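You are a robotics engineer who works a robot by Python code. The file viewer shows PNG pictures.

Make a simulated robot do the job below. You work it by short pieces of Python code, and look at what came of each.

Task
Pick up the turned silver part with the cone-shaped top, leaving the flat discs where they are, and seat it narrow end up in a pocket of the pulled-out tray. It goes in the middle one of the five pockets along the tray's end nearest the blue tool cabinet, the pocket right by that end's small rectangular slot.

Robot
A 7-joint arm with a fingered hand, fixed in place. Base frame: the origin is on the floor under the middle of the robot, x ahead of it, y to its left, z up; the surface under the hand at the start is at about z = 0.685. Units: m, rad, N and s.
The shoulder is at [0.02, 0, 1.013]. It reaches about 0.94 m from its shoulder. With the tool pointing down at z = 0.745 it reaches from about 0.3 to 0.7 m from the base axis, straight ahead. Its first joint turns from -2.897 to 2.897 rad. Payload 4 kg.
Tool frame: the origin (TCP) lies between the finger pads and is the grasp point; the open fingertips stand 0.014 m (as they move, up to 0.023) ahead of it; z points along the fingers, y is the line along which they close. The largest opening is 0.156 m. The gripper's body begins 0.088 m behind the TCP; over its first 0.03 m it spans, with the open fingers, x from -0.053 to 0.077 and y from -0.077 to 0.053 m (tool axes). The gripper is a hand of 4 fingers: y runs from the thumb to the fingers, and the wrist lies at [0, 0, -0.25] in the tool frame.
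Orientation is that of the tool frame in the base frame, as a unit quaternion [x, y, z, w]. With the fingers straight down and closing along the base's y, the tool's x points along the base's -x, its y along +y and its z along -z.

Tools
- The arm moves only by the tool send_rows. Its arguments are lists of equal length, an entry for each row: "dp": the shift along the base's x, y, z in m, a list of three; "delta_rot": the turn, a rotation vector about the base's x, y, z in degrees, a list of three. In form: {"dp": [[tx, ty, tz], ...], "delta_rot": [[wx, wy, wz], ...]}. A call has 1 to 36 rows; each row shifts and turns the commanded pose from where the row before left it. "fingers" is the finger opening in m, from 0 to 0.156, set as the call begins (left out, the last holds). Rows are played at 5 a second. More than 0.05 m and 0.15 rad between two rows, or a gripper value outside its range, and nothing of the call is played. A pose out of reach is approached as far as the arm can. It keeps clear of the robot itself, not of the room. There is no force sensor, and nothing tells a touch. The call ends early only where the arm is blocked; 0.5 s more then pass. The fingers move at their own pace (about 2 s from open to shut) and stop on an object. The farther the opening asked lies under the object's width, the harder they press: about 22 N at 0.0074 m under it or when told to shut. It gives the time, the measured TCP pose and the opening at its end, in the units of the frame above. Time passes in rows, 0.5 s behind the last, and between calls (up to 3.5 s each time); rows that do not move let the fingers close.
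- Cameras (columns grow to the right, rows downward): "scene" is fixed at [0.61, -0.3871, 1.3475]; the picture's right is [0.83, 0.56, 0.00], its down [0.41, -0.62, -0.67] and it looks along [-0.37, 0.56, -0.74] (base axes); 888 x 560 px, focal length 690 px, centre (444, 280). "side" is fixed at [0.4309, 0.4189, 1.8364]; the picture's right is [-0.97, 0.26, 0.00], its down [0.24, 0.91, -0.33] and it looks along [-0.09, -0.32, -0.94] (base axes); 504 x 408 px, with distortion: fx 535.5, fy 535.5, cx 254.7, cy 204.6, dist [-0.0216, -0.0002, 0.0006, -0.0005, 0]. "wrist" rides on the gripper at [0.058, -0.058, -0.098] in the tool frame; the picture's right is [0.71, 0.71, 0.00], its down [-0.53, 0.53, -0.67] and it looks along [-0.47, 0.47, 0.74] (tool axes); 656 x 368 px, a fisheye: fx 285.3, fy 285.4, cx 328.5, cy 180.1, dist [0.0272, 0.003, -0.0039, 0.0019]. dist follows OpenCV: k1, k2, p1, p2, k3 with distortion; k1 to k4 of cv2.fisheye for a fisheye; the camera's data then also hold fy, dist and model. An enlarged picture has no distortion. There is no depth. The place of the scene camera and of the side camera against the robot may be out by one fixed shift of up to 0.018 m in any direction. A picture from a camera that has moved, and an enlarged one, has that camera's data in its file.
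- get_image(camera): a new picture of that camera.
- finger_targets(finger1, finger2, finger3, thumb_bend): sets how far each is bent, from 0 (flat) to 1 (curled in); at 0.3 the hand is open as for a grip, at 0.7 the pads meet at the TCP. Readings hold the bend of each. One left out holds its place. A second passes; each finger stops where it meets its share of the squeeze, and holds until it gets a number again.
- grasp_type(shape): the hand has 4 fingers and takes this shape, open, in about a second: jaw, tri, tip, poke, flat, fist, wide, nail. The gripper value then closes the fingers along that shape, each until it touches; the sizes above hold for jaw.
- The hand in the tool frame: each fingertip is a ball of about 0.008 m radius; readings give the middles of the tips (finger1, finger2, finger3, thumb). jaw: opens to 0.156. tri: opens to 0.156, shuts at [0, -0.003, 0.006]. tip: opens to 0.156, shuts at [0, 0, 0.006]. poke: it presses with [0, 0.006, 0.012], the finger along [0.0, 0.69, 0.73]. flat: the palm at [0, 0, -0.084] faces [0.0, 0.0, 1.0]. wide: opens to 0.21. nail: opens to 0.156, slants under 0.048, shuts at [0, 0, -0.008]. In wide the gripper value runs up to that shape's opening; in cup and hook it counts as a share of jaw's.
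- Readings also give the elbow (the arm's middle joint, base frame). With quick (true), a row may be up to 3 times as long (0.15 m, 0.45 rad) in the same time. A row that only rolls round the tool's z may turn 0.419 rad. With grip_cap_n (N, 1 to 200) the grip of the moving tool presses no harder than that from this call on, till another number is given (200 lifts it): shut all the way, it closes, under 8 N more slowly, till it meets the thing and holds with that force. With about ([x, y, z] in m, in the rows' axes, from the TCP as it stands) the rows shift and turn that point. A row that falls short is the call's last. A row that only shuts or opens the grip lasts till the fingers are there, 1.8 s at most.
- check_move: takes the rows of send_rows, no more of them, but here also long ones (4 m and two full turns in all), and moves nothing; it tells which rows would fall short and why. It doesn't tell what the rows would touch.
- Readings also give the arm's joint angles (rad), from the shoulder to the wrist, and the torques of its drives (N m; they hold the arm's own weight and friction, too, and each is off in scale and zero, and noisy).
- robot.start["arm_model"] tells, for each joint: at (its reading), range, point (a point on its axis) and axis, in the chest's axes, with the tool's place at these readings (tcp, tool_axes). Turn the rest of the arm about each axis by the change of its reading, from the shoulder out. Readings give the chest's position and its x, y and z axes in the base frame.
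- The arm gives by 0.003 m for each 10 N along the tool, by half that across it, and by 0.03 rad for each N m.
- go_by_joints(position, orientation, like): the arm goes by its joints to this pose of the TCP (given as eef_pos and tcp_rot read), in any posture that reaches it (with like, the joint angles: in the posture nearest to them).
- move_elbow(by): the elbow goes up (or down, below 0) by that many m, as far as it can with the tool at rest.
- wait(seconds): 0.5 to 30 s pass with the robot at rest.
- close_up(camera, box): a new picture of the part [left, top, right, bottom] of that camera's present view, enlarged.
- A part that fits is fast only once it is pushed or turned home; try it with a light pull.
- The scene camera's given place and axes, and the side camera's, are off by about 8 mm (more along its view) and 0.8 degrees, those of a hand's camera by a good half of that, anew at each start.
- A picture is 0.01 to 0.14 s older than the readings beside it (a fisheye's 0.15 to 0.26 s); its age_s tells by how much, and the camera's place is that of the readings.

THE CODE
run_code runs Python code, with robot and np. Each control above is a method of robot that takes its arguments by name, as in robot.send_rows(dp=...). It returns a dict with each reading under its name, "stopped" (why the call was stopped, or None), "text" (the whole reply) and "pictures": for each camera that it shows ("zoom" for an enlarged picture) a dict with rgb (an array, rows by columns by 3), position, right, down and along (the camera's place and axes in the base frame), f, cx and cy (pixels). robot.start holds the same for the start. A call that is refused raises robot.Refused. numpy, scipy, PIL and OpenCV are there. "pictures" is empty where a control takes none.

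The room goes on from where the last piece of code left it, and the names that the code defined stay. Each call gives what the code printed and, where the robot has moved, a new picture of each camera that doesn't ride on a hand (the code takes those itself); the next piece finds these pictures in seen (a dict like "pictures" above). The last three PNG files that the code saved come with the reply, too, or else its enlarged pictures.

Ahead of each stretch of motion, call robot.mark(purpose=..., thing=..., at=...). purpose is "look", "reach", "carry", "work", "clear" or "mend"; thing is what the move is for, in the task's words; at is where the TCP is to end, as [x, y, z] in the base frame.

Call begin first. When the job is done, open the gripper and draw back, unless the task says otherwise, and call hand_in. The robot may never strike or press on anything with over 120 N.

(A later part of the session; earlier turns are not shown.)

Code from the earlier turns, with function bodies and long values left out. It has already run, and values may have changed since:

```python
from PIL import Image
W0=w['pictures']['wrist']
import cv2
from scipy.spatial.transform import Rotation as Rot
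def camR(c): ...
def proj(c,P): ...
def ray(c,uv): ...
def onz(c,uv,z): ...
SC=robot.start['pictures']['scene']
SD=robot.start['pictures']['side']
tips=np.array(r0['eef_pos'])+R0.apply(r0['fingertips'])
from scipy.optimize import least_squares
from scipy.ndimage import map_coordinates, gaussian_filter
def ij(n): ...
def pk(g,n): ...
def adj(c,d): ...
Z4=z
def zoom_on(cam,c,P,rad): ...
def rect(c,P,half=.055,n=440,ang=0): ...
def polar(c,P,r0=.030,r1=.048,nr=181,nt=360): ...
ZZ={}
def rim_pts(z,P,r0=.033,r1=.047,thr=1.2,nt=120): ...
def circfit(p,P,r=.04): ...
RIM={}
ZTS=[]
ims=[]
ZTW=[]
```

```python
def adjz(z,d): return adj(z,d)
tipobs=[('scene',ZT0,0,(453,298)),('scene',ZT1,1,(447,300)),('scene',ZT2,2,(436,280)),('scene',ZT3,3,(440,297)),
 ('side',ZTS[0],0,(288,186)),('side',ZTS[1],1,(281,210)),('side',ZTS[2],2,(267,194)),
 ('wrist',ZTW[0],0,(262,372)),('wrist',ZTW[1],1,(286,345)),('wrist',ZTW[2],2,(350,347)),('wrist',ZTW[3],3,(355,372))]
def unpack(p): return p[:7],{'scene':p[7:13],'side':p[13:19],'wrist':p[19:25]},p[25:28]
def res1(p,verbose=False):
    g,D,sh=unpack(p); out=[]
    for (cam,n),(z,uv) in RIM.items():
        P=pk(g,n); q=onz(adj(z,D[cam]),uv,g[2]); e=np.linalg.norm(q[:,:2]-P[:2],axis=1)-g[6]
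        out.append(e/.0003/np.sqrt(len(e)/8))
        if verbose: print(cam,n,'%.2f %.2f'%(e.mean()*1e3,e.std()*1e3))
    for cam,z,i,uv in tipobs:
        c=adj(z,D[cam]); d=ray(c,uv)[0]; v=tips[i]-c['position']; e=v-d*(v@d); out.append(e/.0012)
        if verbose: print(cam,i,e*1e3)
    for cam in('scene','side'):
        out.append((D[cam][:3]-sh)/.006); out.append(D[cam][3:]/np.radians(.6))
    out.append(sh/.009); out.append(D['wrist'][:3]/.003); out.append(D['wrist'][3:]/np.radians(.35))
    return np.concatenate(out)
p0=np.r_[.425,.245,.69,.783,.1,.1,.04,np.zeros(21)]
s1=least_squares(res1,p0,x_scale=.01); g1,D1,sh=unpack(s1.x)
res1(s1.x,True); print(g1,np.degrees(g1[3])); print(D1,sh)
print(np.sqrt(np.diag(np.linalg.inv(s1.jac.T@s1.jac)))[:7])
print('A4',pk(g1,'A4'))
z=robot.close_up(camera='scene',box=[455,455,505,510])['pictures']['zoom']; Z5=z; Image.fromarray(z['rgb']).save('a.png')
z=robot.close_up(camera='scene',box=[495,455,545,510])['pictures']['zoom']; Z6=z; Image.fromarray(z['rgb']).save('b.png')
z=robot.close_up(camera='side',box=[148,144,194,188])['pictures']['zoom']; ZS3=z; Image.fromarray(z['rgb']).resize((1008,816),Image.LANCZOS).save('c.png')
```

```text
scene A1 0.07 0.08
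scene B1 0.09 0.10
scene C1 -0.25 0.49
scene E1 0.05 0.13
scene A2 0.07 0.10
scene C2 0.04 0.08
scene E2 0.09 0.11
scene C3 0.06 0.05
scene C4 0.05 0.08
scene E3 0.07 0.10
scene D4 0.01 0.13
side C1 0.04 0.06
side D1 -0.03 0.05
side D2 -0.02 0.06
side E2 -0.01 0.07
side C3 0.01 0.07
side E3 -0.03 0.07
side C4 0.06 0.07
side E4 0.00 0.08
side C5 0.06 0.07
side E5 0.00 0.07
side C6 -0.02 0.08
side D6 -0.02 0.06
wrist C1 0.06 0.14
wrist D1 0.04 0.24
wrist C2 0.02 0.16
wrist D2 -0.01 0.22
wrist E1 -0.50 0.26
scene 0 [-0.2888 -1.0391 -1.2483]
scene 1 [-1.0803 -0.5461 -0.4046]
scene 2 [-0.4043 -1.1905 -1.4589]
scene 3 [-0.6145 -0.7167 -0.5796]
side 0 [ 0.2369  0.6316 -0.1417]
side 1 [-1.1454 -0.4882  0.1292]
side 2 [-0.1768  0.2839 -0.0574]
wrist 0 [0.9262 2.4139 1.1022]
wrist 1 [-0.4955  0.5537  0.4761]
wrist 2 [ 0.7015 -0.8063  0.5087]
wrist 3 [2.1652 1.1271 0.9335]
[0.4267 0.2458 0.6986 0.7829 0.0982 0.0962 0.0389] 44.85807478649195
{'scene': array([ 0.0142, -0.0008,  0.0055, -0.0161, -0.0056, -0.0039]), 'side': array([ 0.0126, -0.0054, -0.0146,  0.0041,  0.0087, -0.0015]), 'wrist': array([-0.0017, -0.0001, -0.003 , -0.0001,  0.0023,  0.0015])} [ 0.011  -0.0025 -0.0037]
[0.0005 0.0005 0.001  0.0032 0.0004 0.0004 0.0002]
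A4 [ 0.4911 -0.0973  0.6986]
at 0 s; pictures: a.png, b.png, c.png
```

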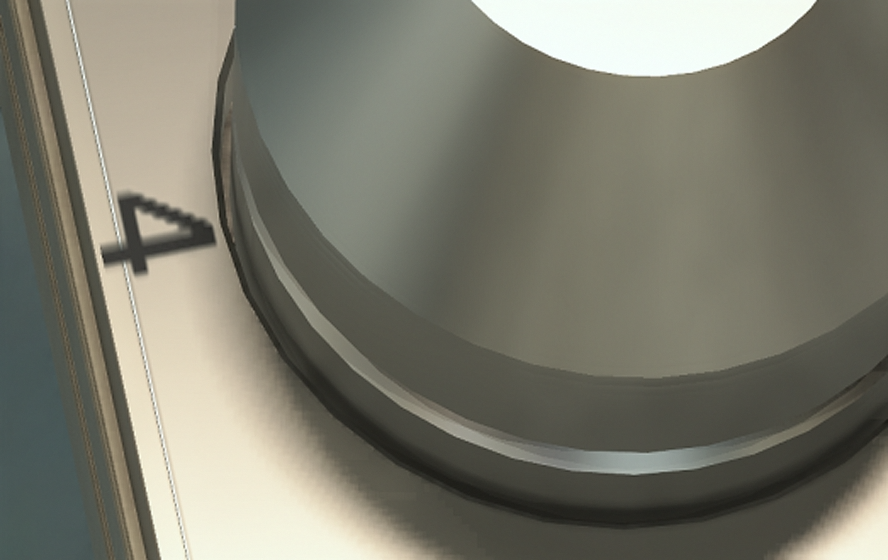

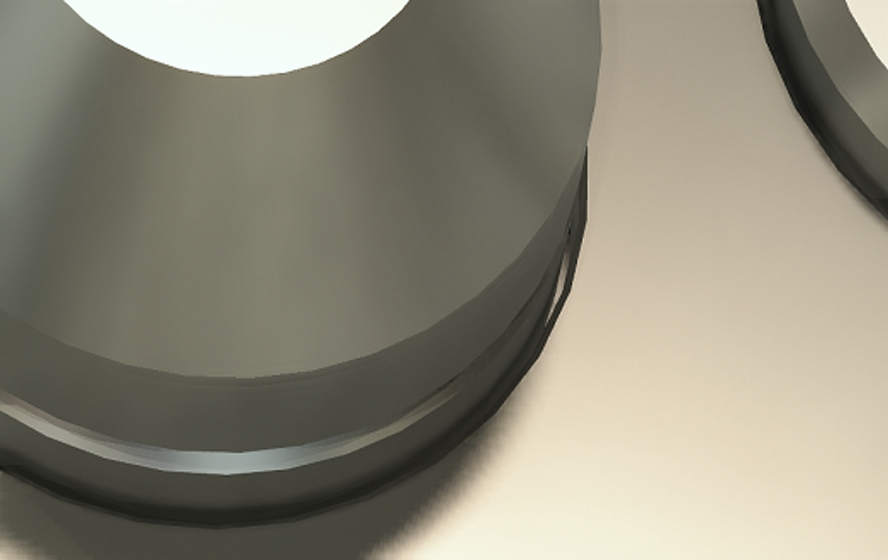

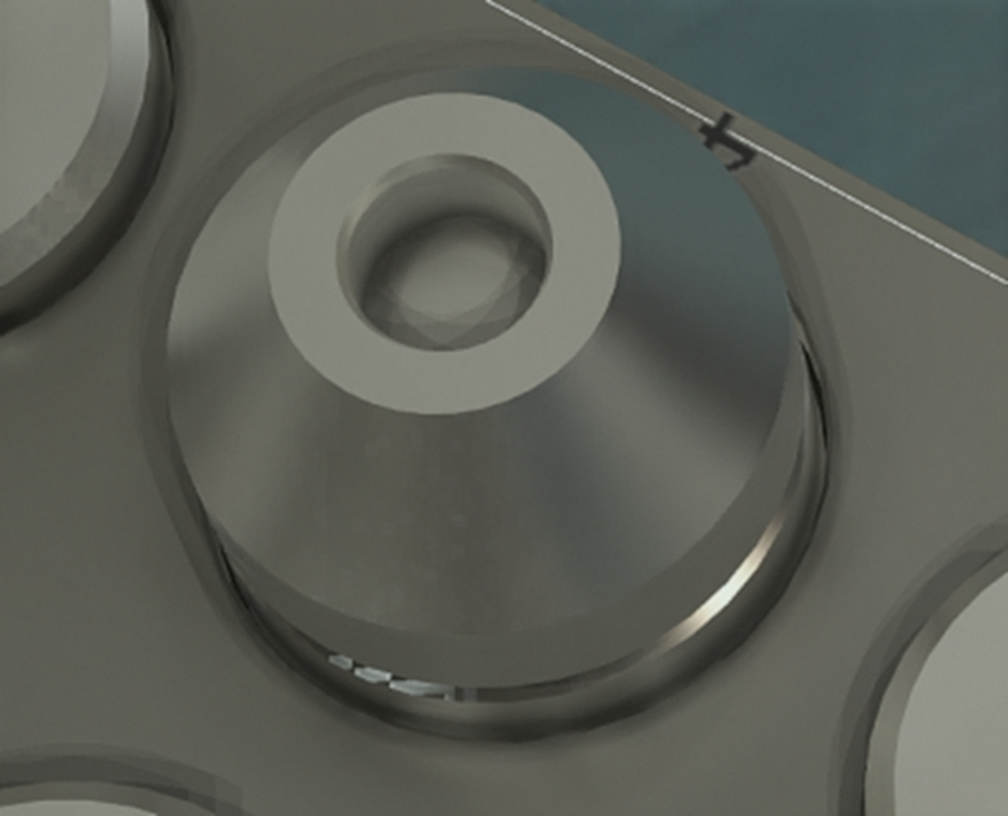

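```python
z4=adj(Z4,D1['scene']); zs3=adj(ZS3,D1['side'])
top_s=[(339,150),(582,160),(455,45),(465,266),(372,78),(548,80),(380,233),(548,235)]
top_d=np.array([(268,262),(621,245),(452,92),(437,414)])/2
base_s=[(239,228),(664,245),(463,432),(300,360),(270,125),(620,120),(620,360)]
base_d=np.array([(167,355),(470,635),(500,68),(200,490),(740,505)])/2
def fitc(ps,pd,z0):
    def f(x):
        a=onz(z4,ps,x[2]); b=onz(zs3,pd,x[2]); q=np.vstack([a,b]); return np.linalg.norm(q[:,:2]-x[:2],axis=1)-x[3]
    s=least_squares(f,[.49,-.097,z0,.03]); return s.x,s.fun*1e3
print(fitc(top_s,top_d,.76)); print(fitc(base_s,base_d,.73))
xb=fitc(base_s,base_d,.73)[0]
for nm,uv in(('cone base',(463,432)),('groove up',(460,472)),('groove low',(458,485)),('rim',(455,511))):
    zs=np.linspace(.68,.76,801); e=[abs(np.linalg.norm(onz(z4,uv,z)[0,:2]-xb[:2])-xb[3]) for z in zs]; print(nm,zs[np.argmin(e)])
im=Z4['rgb'].copy()
def circ(P,r,n=90):
    th=np.linspace(0,2*np.pi,n); return np.array(P)+r*np.stack([np.cos(th),np.sin(th),0*th],1)
def draw(im,c,P,r,col=(255,0,0),s=1):
    cv2.polylines(im,[(proj(c,circ(P,r))*s*16).astype(np.int32)],True,col,1,cv2.LINE_AA,4)
draw(im,z4,xb[:3],xb[3]); xt=fitc(top_s,top_d,.76)[0]; draw(im,z4,xt[:3],xt[3]); draw(im,z4,pk(g1,'A4'),g1[6],(0,255,0))
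Image.fromarray(im).save('a.png')
# pocket depth
z,P=ZZ['scene','A2']; c=adj(z,D1['scene']); im=z['rgb'].copy(); P=pk(g1,'A2')
draw(im,c,P,g1[6],(0,255,0)); draw(im,c,P-[0,0,.001],g1[6]-.001,(0,255,255)); draw(im,c,P-[0,0,.010],g1[6]-.001,(255,0,0)); draw(im,c,P-[0,0,.013],g1[6]-.001,(255,255,0))
Image.fromarray(im).save('b.png')
# disc
z=robot.close_up(camera='scene',box=[545,410,635,495])['pictures']['zoom']; c=adj(z,D1['scene']); im=z['rgb'].copy(); P=pk(g1,'B4')
draw(im,c,P,g1[6],(0,255,0)); draw(im,c,P+[0,0,.008],.0368,(255,0,0)); draw(im,c,P+[0,0,.012],.033,(0,0,255)); Image.fromarray(im).save('c.png')
```

```text
(array([ 0.4914, -0.0972,  0.7566,  0.0206]), array([ 0.0281, -0.0385, -0.0529,  0.1645, -0.307 ,  0.3133, -0.0725,
       -0.0546, -0.1789,  0.186 ,  0.1025, -0.09  ]))
(array([ 0.4911, -0.0969,  0.7289,  0.0372]), array([ 0.    , -0.063 ,  0.5319, -0.4548, -0.1422,  0.1786, -0.0389,
        0.0837, -0.4698,  0.0052, -0.1445,  0.5138]))
cone base 0.7277
groove up 0.7115
groove low 0.7061000000000001
rim 0.6951
at 0 s; pictures: a.png, b.png, c.png
```

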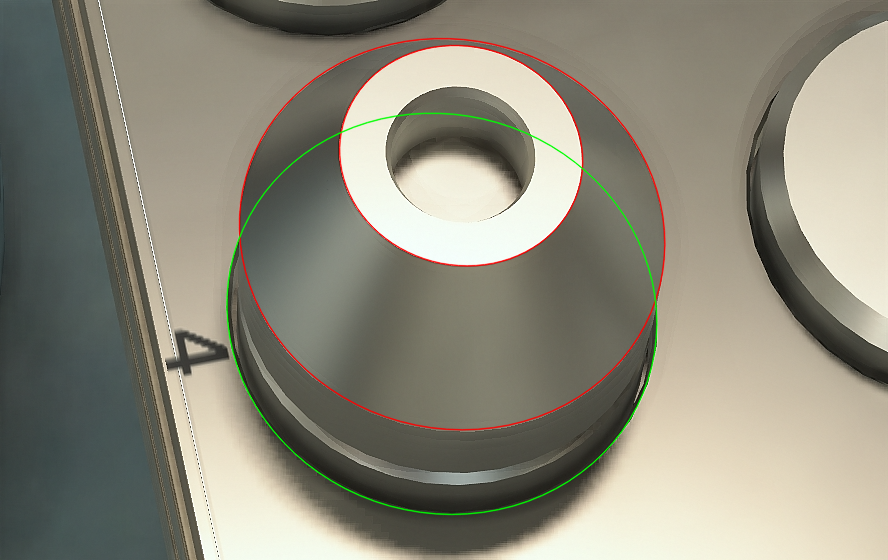

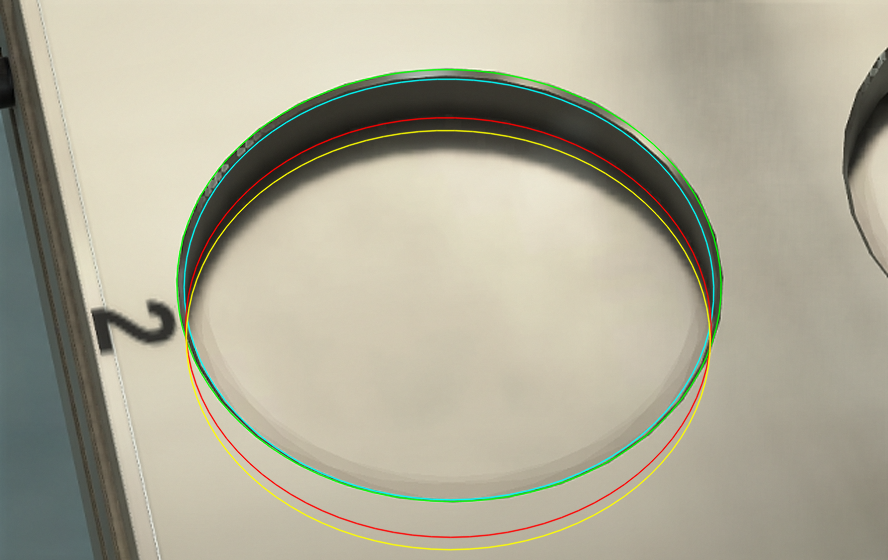

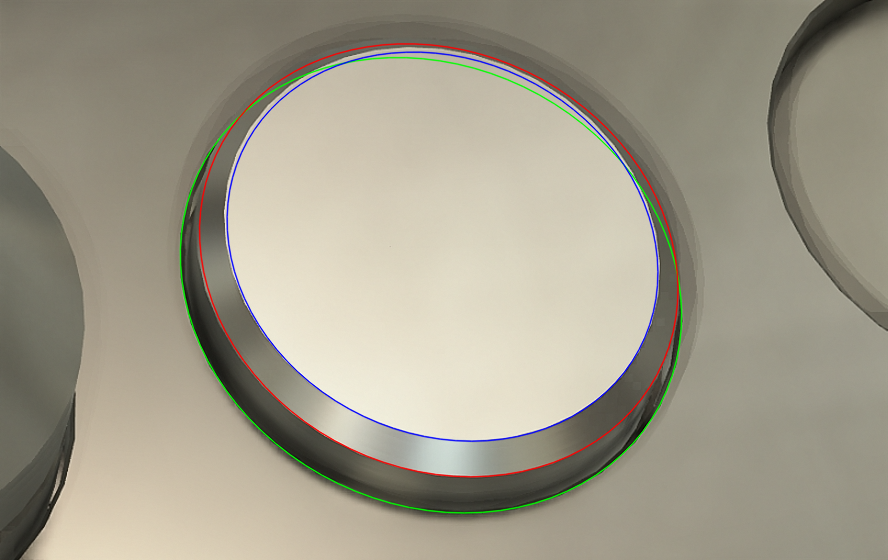

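```python
def mj(t): return 10*t**3-15*t**4+6*t**5
def ease(t): return (1-np.cos(np.pi*t))/2
def rows_line(d,n):
    s=ease(np.arange(n+1)/n); return np.diff(np.outer(s,d),axis=0)
def send(dp,**k):
    dp=np.array(dp); r=robot.send_rows(dp=dp.tolist(),delta_rot=k.pop('rot',np.zeros_like(dp)).tolist(),**k); print(r['text']); return r
cur=np.array([.3816,.2189,.8615]); goal=np.array([.4912,-.0971,.800])
n=13; t=np.arange(n+1)/n
path=np.outer(ease(t),goal-cur); path[:,2]=(goal-cur)[2]*ease(t**1.6)
dp=np.diff(path,axis=0); print(np.linalg.norm(dp,axis=1).max())
print(robot.check_move(dp=dp.tolist(),delta_rot=np.zeros_like(dp).tolist())['text'])
robot.mark(purpose='reach',thing='turned silver part with the cone-shaped top',at=[.4912,-.0971,.731])
r1=send(dp,fingers=.108)
w=robot.get_image(camera='wrist'); W1=w['pictures']['wrist']; print(W1['position'],W1['age_s'])
Image.fromarray(W1['rgb']).resize((1312,736),Image.LANCZOS).save('a.png')
```

```text
0.040875418741217966
every row is in reach
fingertips at the last pose, as now bent (base frame): [[0.405, -0.097, 0.794], [0.491, -0.011, 0.794], [0.577, -0.097, 0.795], [0.491, -0.183, 0.794]]
t: 3.1
eef_pos: [0.4907, -0.096, 0.8007]
tcp_rot: [0.0, 1.0, 0.0, 0.001]
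gripper_width: 0.1072
shape: jaw
bend: [0.43, 0.43, 0.43, 0.43]
fingertips: [[0.0616, 0.0009, 0.007], [-0.0002, 0.0613, 0.0069], [-0.0608, 0.0, 0.0067], [-0.0001, -0.0625, 0.0072]]
joint angles: [0.058, 0.524, -0.176, 1.824, 0.124, 0.805, -1.868]
joint torques: [-0.29, -13.52, -2.15, -6.17, -0.28, -0.12, -0.15]
elbow: [0.2121, -0.0201, 1.2752]
joints allow a turn about the tool's z of: [5.236, -1.745]
chest position: [0.0005, -0.0002, 1.0129]
chest axes: [[1.0, 0.0, 0.0], [0.0, 1.0, 0.0], [0.0, 0.0, 1.0]]
[ 0.4331 -0.1558  0.8989] 0.198
at 3 s; pictures: scene, side, a.png
```

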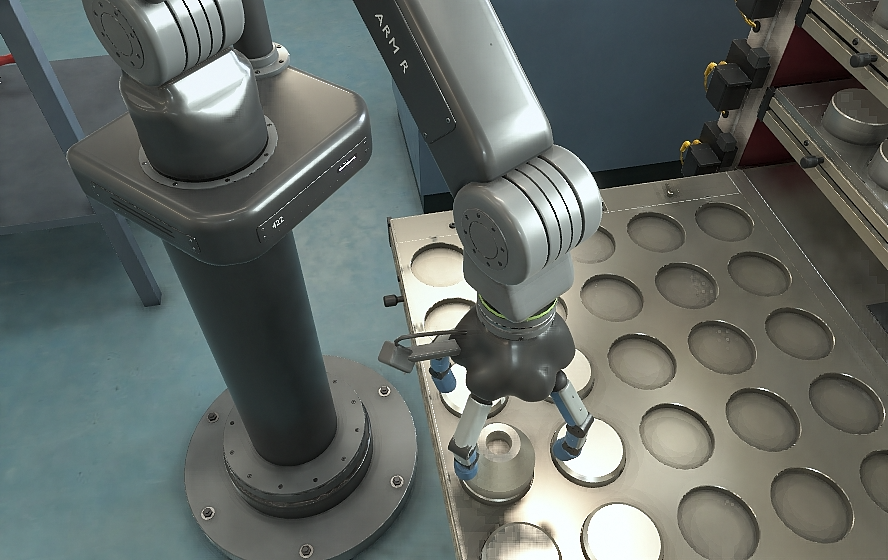

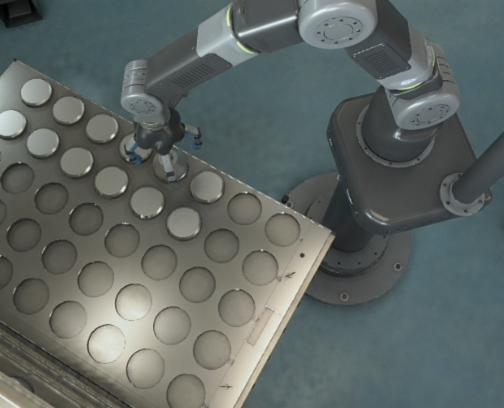

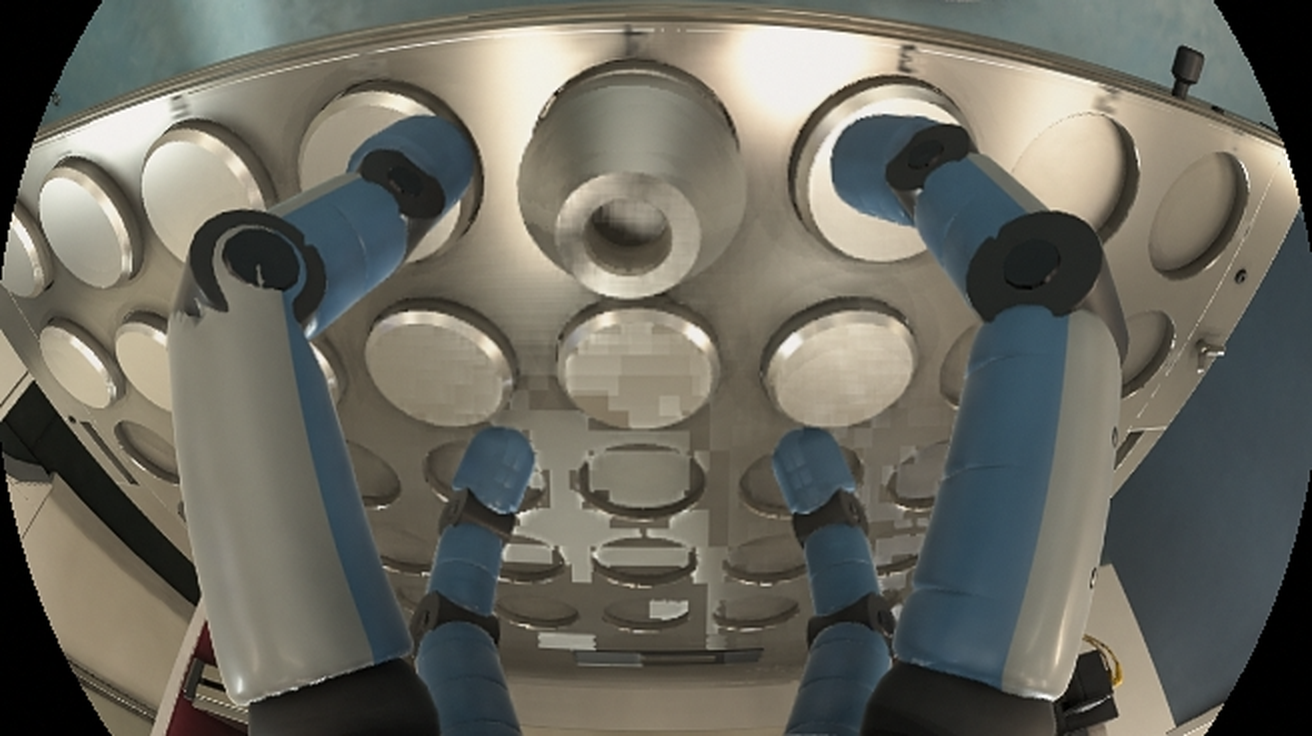

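```python
w=robot.get_image(camera='wrist'); W1=w['pictures']['wrist']; print({k:v for k,v in w.items() if k not in('pictures',)}); print({a:b for a,b in W1.items() if a!='rgb'})
z=robot.close_up(camera='wrist',box=[250,20,385,155])['pictures']['zoom']; ZW2=z; c=adj(z,D1['wrist']); im=z['rgb'].copy()
Image.fromarray(cv2.resize(im,None,fx=1.5,fy=1.5,interpolation=cv2.INTER_CUBIC)).save('b.png')
draw(im,c,xb[:3],xb[3]); draw(im,c,xt[:3],xt[3]); draw(im,c,pk(g1,'A4'),g1[6],(0,255,0))
Image.fromarray(im).save('a.png')
c=adj(W1,D1['wrist']); im=cv2.resize(W1['rgb'],None,fx=2,fy=2,interpolation=cv2.INTER_CUBIC)
for L in 'ABCDE':
    for j in range(1,9): draw(im,c,pk(g1,L+str(j)),g1[6],(0,255,0),2)
Image.fromarray(im).save('c.png')
```

```text
{'stopped': None, 'text': 'taken', 'taken': ''}
{'position': array([ 0.4331, -0.1558,  0.8989]), 'right': array([-0.7078,  0.7064, -0.0003]), 'down': array([0.5248, 0.5262, 0.669 ]), 'along': array([ 0.4728,  0.4734, -0.7433]), 'f': 285.3, 'cx': 328.5, 'cy': 180.1, 'fy': 285.4, 'dist': array([ 0.0272,  0.003 , -0.0039,  0.0019]), 'model': 'fisheye', 'age_s': 0.198}
at 3 s; pictures: b.png, a.png, c.png
```

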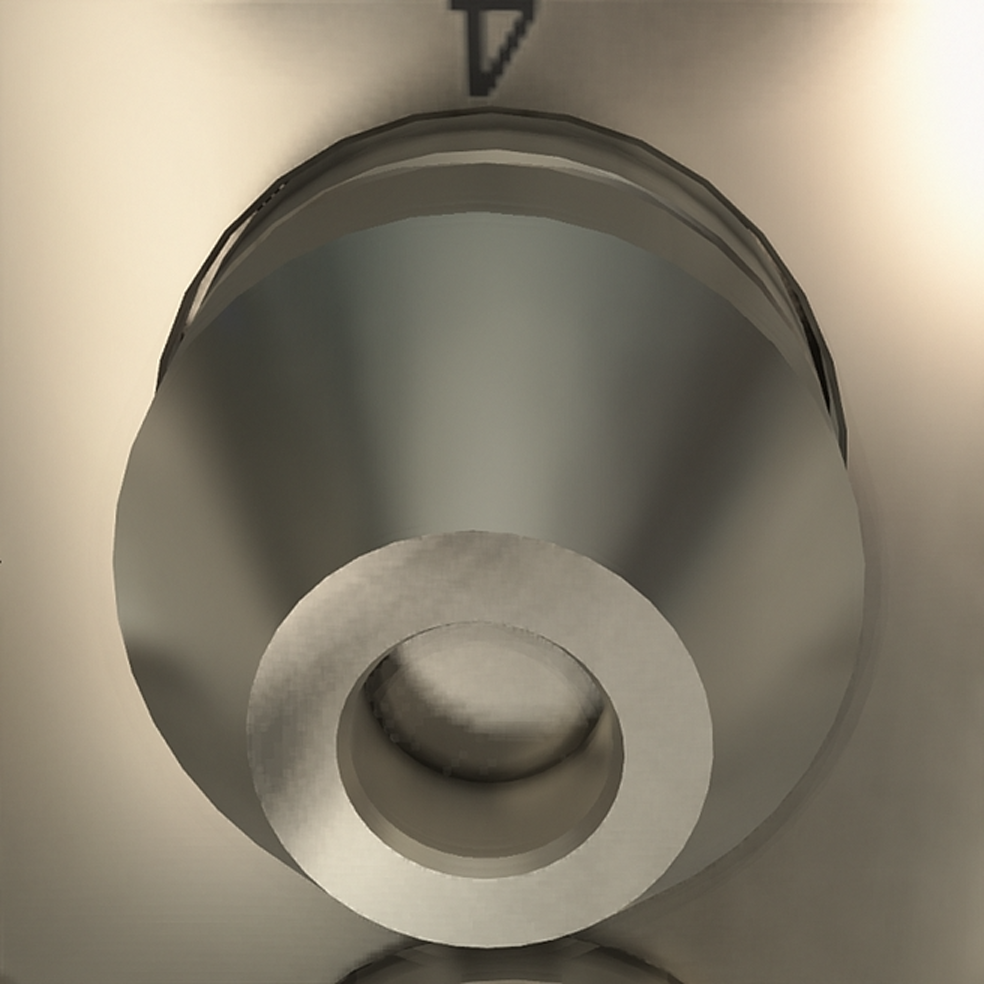

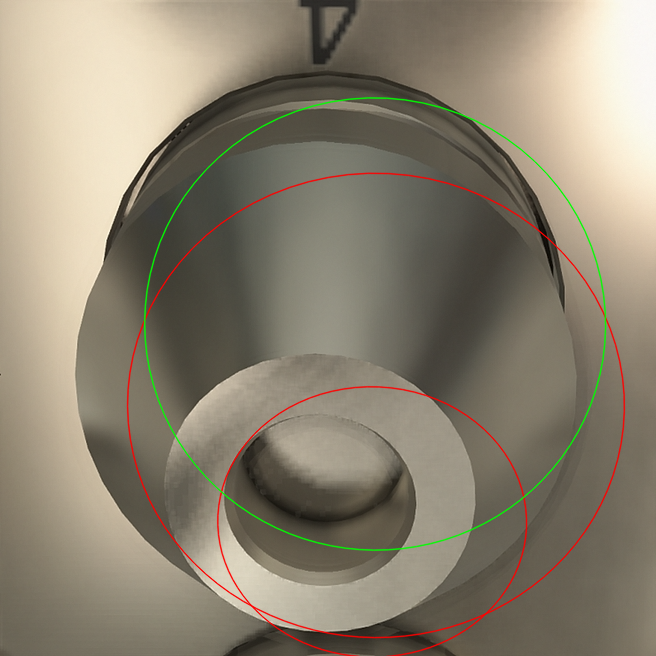

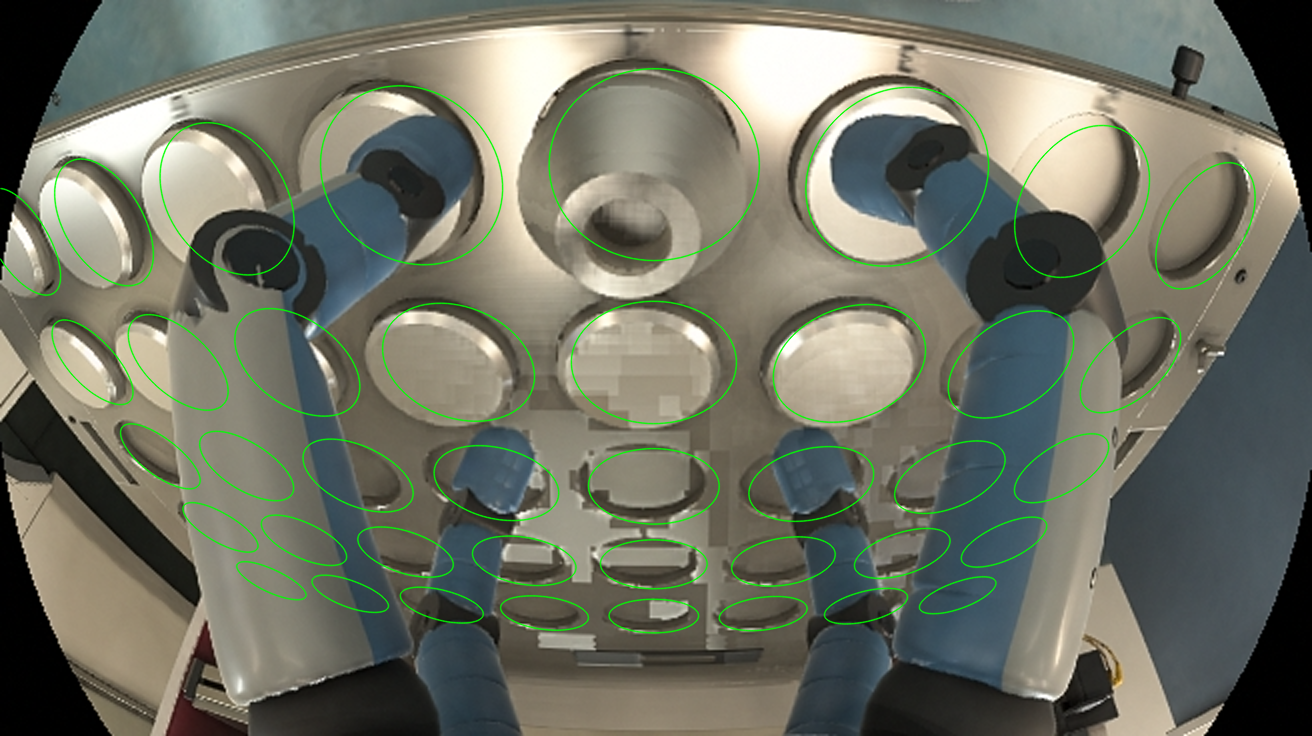

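```python
c=adj(W1,D1['wrist']); sh0=np.array([.0022,-.0082,0])
RIM2={}; ims=[]
for n in ['A1','A2','C4','D4','E4']:
    P=pk(g1,n)+sh0
    z=zoom_on('wrist',c,P,.055); ca=adj(z,D1['wrist'])
    p=rim_pts(ca,P,.031,.048); x,m=circfit(p,P); print(n,x,x[:2]-pk(g1,n)[:2],m.sum(),len(p))
    RIM2['wrist',n]=(z,proj(ca,p[m])); im=z['rgb'].copy()
    for u in proj(ca,p[m]): cv2.circle(im,(int(u[0]),int(u[1])),2,(255,0,0),-1)
    ims.append(cv2.resize(im,(500,500)))
ca=adj(ZW2,D1['wrist'])
PART={}
for nm,x,rr in(('top',xt,.0206),('base',xb,.0372)):
    P=x[:3]+sh0; p=rim_pts(ca,P,rr-.003,rr+.003,thr=.8); xx,m=circfit(p,P); print(nm,xx,m.sum(),len(p)); PART['w1',nm]=(ZW2,proj(ca,p[m]))
im=ZW2['rgb'].copy()
for nm in('top','base'):
    for u in PART['w1',nm][1]: cv2.circle(im,(int(u[0]),int(u[1])),2,(255,0,0),-1)
ims.append(cv2.resize(im,(500,500)))
Image.fromarray(np.vstack([np.hstack(ims[:3]),np.hstack(ims[3:])])).save('a.png')
R1=Rot.from_quat(r1['tcp_rot']); tips1=np.array(r1['eef_pos'])+R1.apply(r1['fingertips'])
ims=[];ZT1s={}
cS=adj(SC,D1['scene'])
for i in (0,2,3):
    u=proj(cS,tips1[i])[0]
    z=robot.close_up(camera='scene',box=[int(u[0]-35),int(u[1]-35),int(u[0]+35),int(u[1]+25)])['pictures']['zoom']; ZT1s[i]=z
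    ca=adj(z,D1['scene']); im=z['rgb'].copy(); uv=proj(ca,tips1[i])[0]; rr=.008*z['f']/((tips1[i]-ca['position'])@ca['along'])
    cv2.circle(im,(int(uv[0]),int(uv[1])),int(rr),(255,0,0),1); print(i,uv,rr); ims.append(im[:,150:750])
Image.fromarray(np.hstack(ims)).save('b.png')
```

```text
A1 [0.2911 0.0977 0.0386] [ 0.0036 -0.0096] 98 120
A2 [0.3587 0.0302 0.0387] [ 0.0033 -0.0089] 69 90
C4 [0.6327 0.0342 0.0391] [ 0.0024 -0.0071] 100 120
D4 [0.7027 0.1042 0.0393] [ 0.0028 -0.0063] 87 120
E4 [0.7731 0.1744 0.0394] [ 0.0036 -0.0054] 57 119
top [ 0.4933 -0.105   0.0205] 103 119
base [ 0.4935 -0.1048  0.0371] 65 114
0 [448.1531 335.5221] 78.9277972010552
2 [453.1745 334.9932] 84.86636131760086
3 [449.9035 329.0769] 86.50424141298443
at 3 s; pictures: a.png, b.png
```

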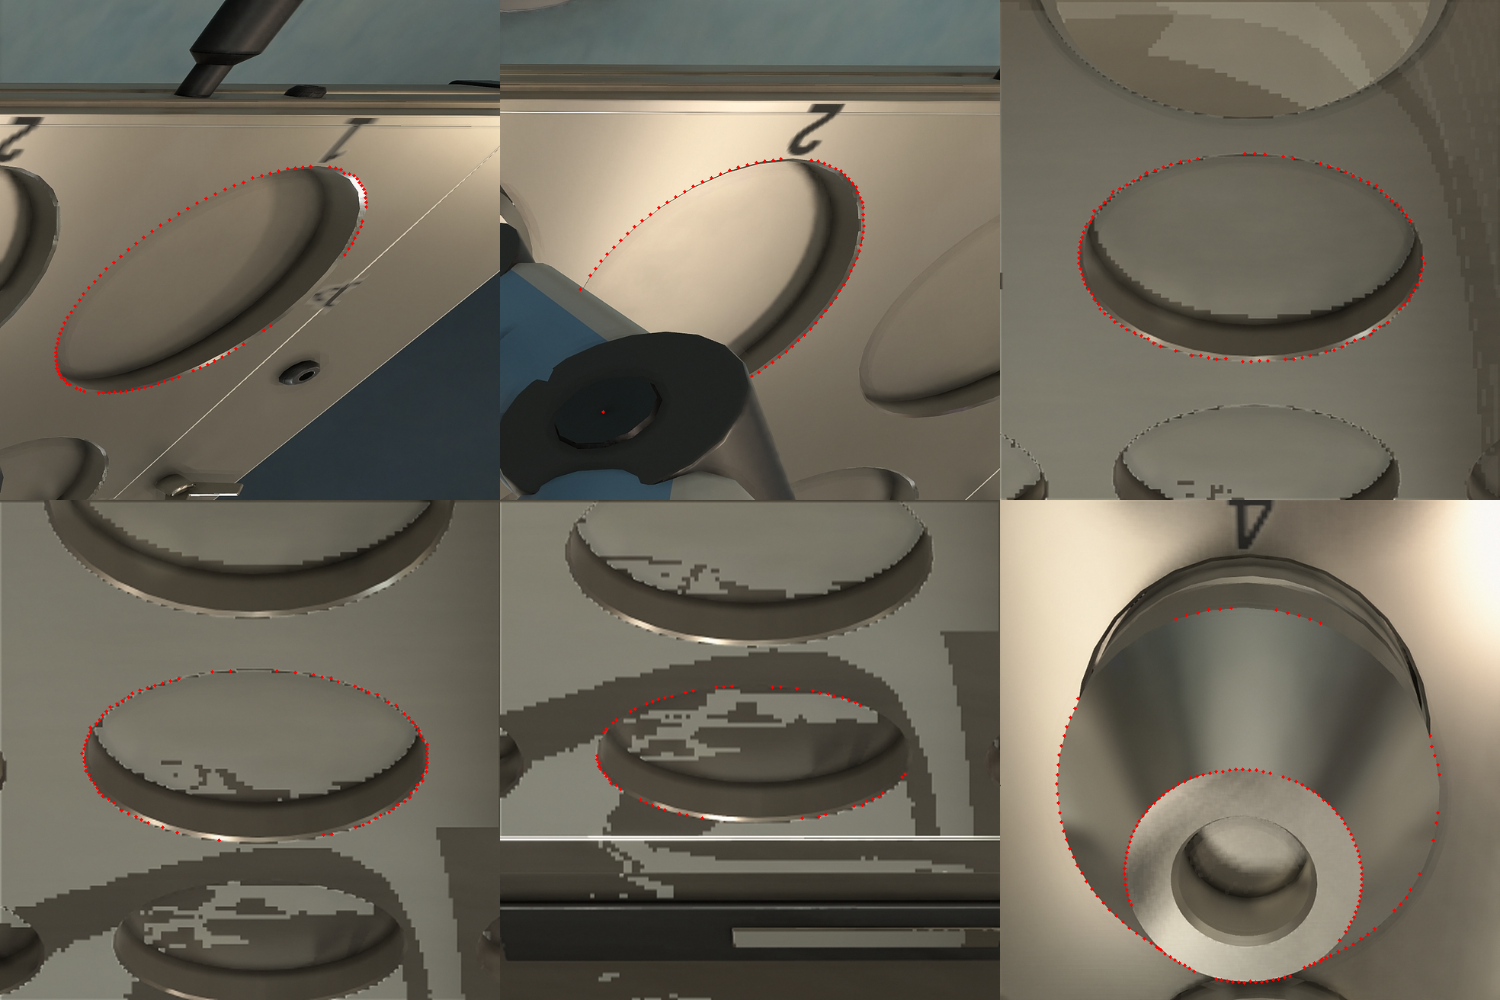

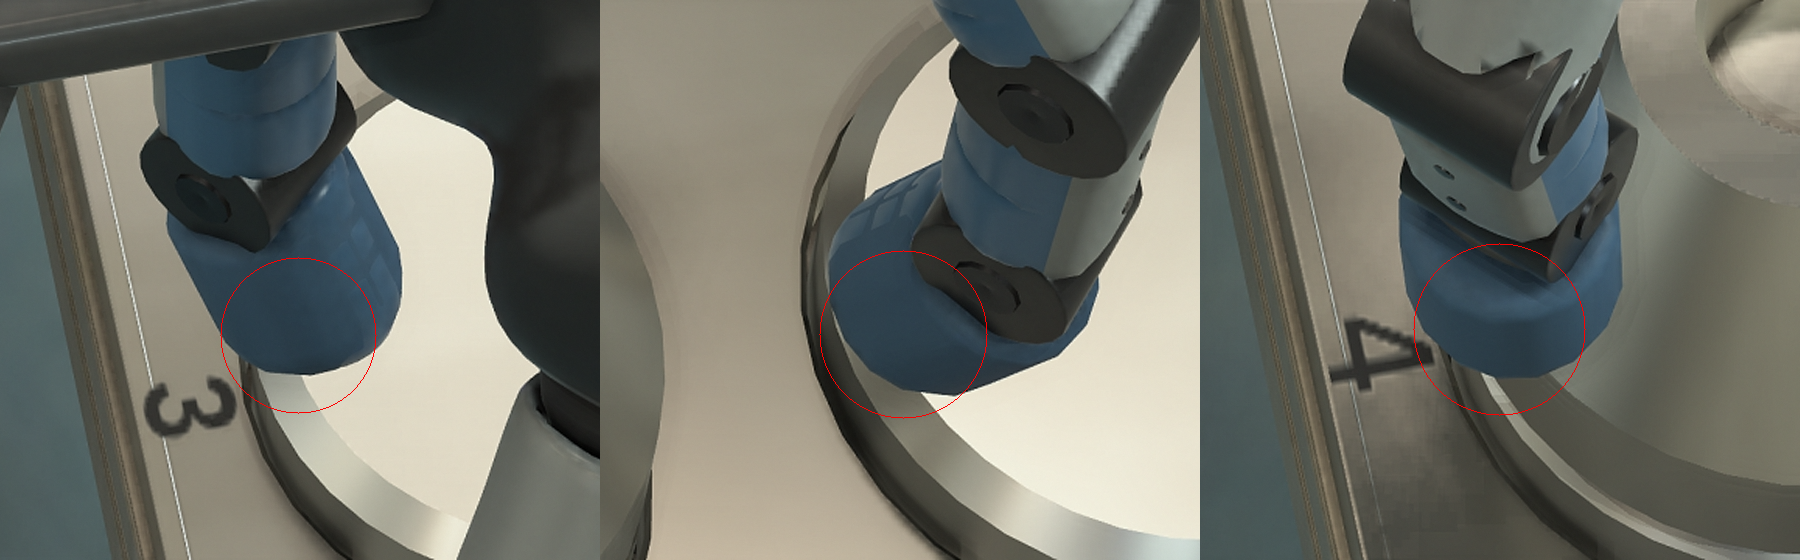

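```python
tipobs2=[('scene',ZT1s[0],0,(460,292)),('scene',ZT1s[2],2,(465,307)),('scene',ZT1s[3],3,(460,292))]
RIM.pop(('scene','C1'),None); RIM.pop(('wrist','E1'),None); RIM2.pop(('wrist','E4'),None)
PART['scene','top']=(Z4,np.array(top_s,float)); PART['scene','base']=(Z4,np.array(base_s,float))
PART['side','top']=(ZS3,top_d); PART['side','base']=(ZS3,base_d)
def res2(p,verbose=False):
    g,D,sh=unpack(p); out=[]; e0=p[28:34]; e1=p[34:40]; pt=p[40:46]
    DD={'scene':D['scene'],'side':D['side'],'wrist':D['wrist']+e0,'w1':D['wrist']+e1}
    def cir(cam,z,uv,P,r,nm,sg=.0002):
        q=onz(adj(z,DD[cam]),uv,P[2]); e=np.linalg.norm(q[:,:2]-P[:2],axis=1)-r
        e=np.clip(e,-.002,.002)+.05*e
        out.append(e/sg/np.sqrt(max(1,len(e)/8)))
        if verbose: print(cam,nm,'%.2f %.2f'%(e.mean()*1e3,e.std()*1e3),end=' | ')
    for (cam,n),(z,uv) in RIM.items(): cir(cam,z,uv,pk(g,n),g[6],n)
    for (cam,n),(z,uv) in RIM2.items(): cir('w1',z,uv,pk(g,n),g[6],n)
    for (cam,n),(z,uv) in PART.items():
        if n=='top': cir(cam,z,uv,np.r_[pt[:2],pt[2]],pt[3],n)
        else: cir(cam,z,uv,np.r_[pt[:2],pt[4]],pt[5],n,.0004)
    for T,ee,ob in((tips,e0,tipobs),(tips1,e1,tipobs2)):
        for cam,z,i,uv in ob:
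            c=adj(z,DD[cam]); d=ray(c,uv)[0]; v=T[i]+ee[:3]-c['position']; e=v-d*(v@d); out.append(e/.0012)
            if verbose: print(cam,i,e*1e3)
    for cam in('scene','side'):
        out.append((D[cam][:3]-sh)/.006); out.append(D[cam][3:]/np.radians(.6))
    out.append(sh/.009); out.append(D['wrist'][:3]/.003); out.append(D['wrist'][3:]/np.radians(.35))
    for e in(e0,e1): out.append(e[:3]/.0007); out.append(e[3:]/.002)
    return np.concatenate(out)
p0=np.r_[s1.x,np.zeros(12),.4925,-.102,.757,.0206,.728,.037]
s2=least_squares(res2,p0,x_scale=.01); g2,D2,sh=unpack(s2.x)
res2(s2.x,True); print(g2,np.degrees(g2[3])); print(D2,sh); print(s2.x[28:40]); print('part',s2.x[40:46]); print('A4',pk(g2,'A4'))
print(np.sqrt(np.diag(np.linalg.inv(s2.jac.T@s2.jac)))[[0,1,2,3,4,5,6,40,41,42]])
ims=[];ZP=[]
for b in([95,60,235,160],[420,55,560,155],[190,205,290,330],[365,205,465,330]):
    z=robot.close_up(camera='wrist',box=b)['pictures']['zoom']; ZP.append(z); ims.append(z['rgb'])
Image.fromarray(np.vstack([np.hstack(ims[:2]),np.hstack(ims[2:])])).save('a.png')
```

```text
scene A1 0.02 0.06 | scene B1 0.05 0.07 | scene E1 0.05 0.12 | scene A2 0.02 0.06 | scene C2 0.00 0.08 | scene E2 0.05 0.11 | scene C3 0.03 0.06 | scene C4 0.02 0.08 | scene E3 0.03 0.11 | scene D4 -0.02 0.15 | side C1 0.01 0.06 | side D1 -0.06 0.06 | side D2 -0.05 0.06 | side E2 -0.05 0.09 | side C3 -0.02 0.09 | side E3 -0.07 0.08 | side C4 0.03 0.06 | side E4 -0.03 0.08 | side C5 0.03 0.07 | side E5 -0.04 0.07 | side C6 -0.06 0.09 | side D6 -0.06 0.07 | wrist C1 0.01 0.12 | wrist D1 -0.16 0.15 | wrist C2 0.05 0.06 | wrist D2 -0.10 0.16 | w1 A1 0.00 0.10 | w1 A2 0.01 0.11 | w1 C4 0.11 0.27 | w1 D4 0.18 0.27 | w1 top 0.01 0.12 | w1 base 0.03 0.11 | scene top -0.01 0.17 | scene base -0.05 0.32 | side top -0.00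 0.07 | side base 0.02 0.45 | scene 0 [ 0.6561 -0.5339 -1.2521]
scene 1 [-1.0102 -0.6584 -0.595 ]
scene 2 [-1.043  -1.2062 -1.2761]
scene 3 [-0.2646 -0.0946 -0.0974]
side 0 [ 1.3201  0.3974 -0.2603]
side 1 [-0.8809 -1.7061  0.2492]
side 2 [-0.9233 -0.1019  0.0014]
wrist 0 [1.8016 0.9325 0.0329]
wrist 1 [ 0.1416 -0.3569 -0.4423]
wrist 2 [ 0.6816 -2.011  -0.2114]
wrist 3 [1.7793 0.6865 0.8234]
scene 0 [0.403  0.8293 0.2374]
scene 2 [-2.1904  1.9495  1.2659]
scene 3 [-0.7113  2.4069  1.1295]
[0.4273 0.2452 0.6965 0.7839 0.0993 0.0973 0.0393] 44.91390773085505
{'scene': array([ 0.017 , -0.0077,  0.0113, -0.017 , -0.0063, -0.0031]), 'side': array([ 0.0138, -0.0041, -0.0042,  0.004 ,  0.0092, -0.0005]), 'wrist': array([-0.0021,  0.0017, -0.0009, -0.0054,  0.006 ,  0.0006])} [ 0.0126 -0.0048  0.0029]
[ 0.0004 -0.0012  0.0001 -0.0023 -0.0004 -0.     -0.0005  0.0012 -0.0002
  0.0017  0.0011  0.0001]
part [ 0.4929 -0.1015  0.7554  0.0208  0.7274  0.0376]
A4 [ 0.4927 -0.1016  0.6965]
[0.0007 0.0008 0.0009 0.0022 0.0002 0.0002 0.0001 0.0007 0.0007 0.0008]
at 3 s; pictures: a.png
```

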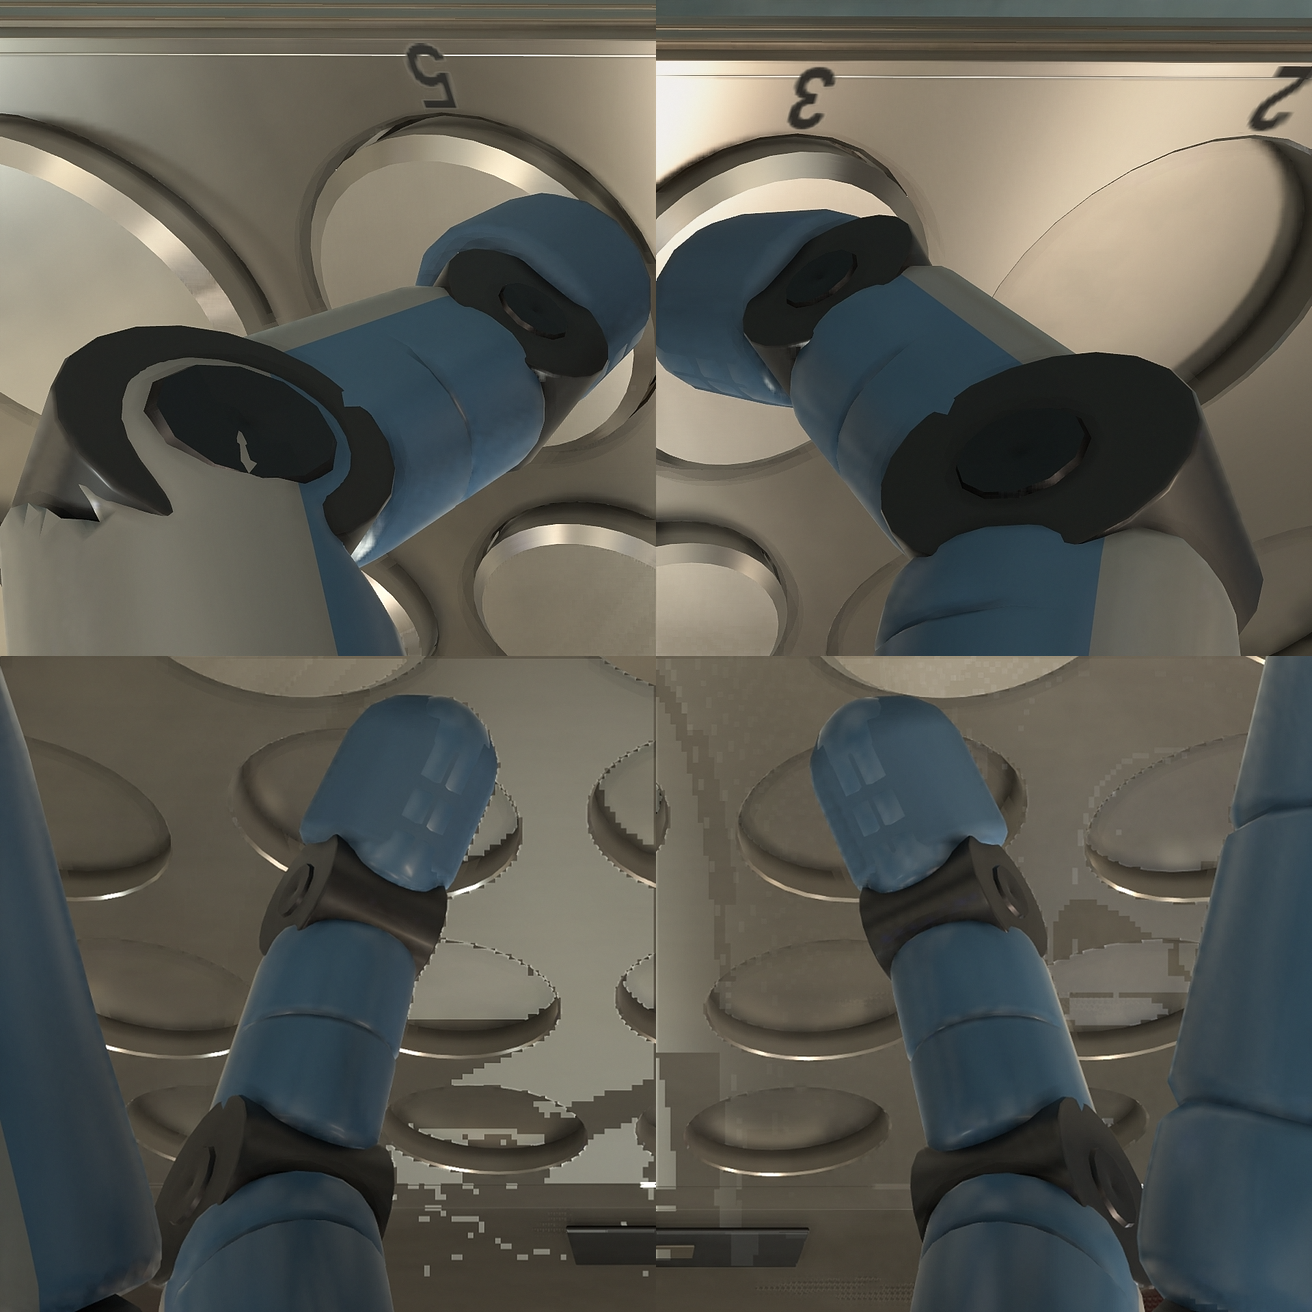

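```python
cmd=goal.copy()
d=np.array([.0021,-.0047,-.0765]); n=8; t=np.arange(n+1)/n
path=np.outer(ease(np.minimum(1,t*1.6)),d); path[:,2]=d[2]*ease(t)
robot.mark(purpose='reach',thing='turned silver part with the cone-shaped top',at=(cmd+d).tolist())
r2=send(np.diff(path,axis=0)); cmd=cmd+d; print(cmd)
w=robot.get_image(camera='wrist'); W2=w['pictures']['wrist']; print(W2['position'],W2['age_s'])
Image.fromarray(W2['rgb']).resize((1312,736),Image.LANCZOS).save('a.png')
z=robot.close_up(camera='scene',box=[410,390,590,530])['pictures']['zoom']; Z7=z; Image.fromarray(z['rgb']).save('b.png')
```

```text
t: 5.1
eef_pos: [0.4932, -0.1019, 0.7236]
tcp_rot: [0.001, 1.0, 0.0, 0.0]
gripper_width: 0.1072
shape: jaw
bend: [0.43, 0.43, 0.43, 0.43]
fingertips: [[0.0616, 0.0009, 0.007], [-0.0002, 0.0613, 0.0069], [-0.0608, 0.0, 0.0067], [-0.0001, -0.0625, 0.0072]]
joint angles: [0.098, 0.686, -0.14, 1.813, 0.147, 0.651, -1.894]
joint torques: [-0.3, -14.66, -1.92, -6.42, -0.25, -0.11, -0.12]
elbow: [0.2562, -0.0275, 1.2409]
joints allow a turn about the tool's z of: [5.411, -1.92]
chest position: [0.0005, -0.0002, 1.0129]
chest axes: [[1.0, 0.0, 0.0], [0.0, 1.0, 0.0], [0.0, 0.0, 1.0]]
[ 0.4933 -0.1018  0.7235]
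[ 0.4334 -0.1603  0.8231] 0.19
at 5 s; pictures: scene, side, a.png, b.png
```

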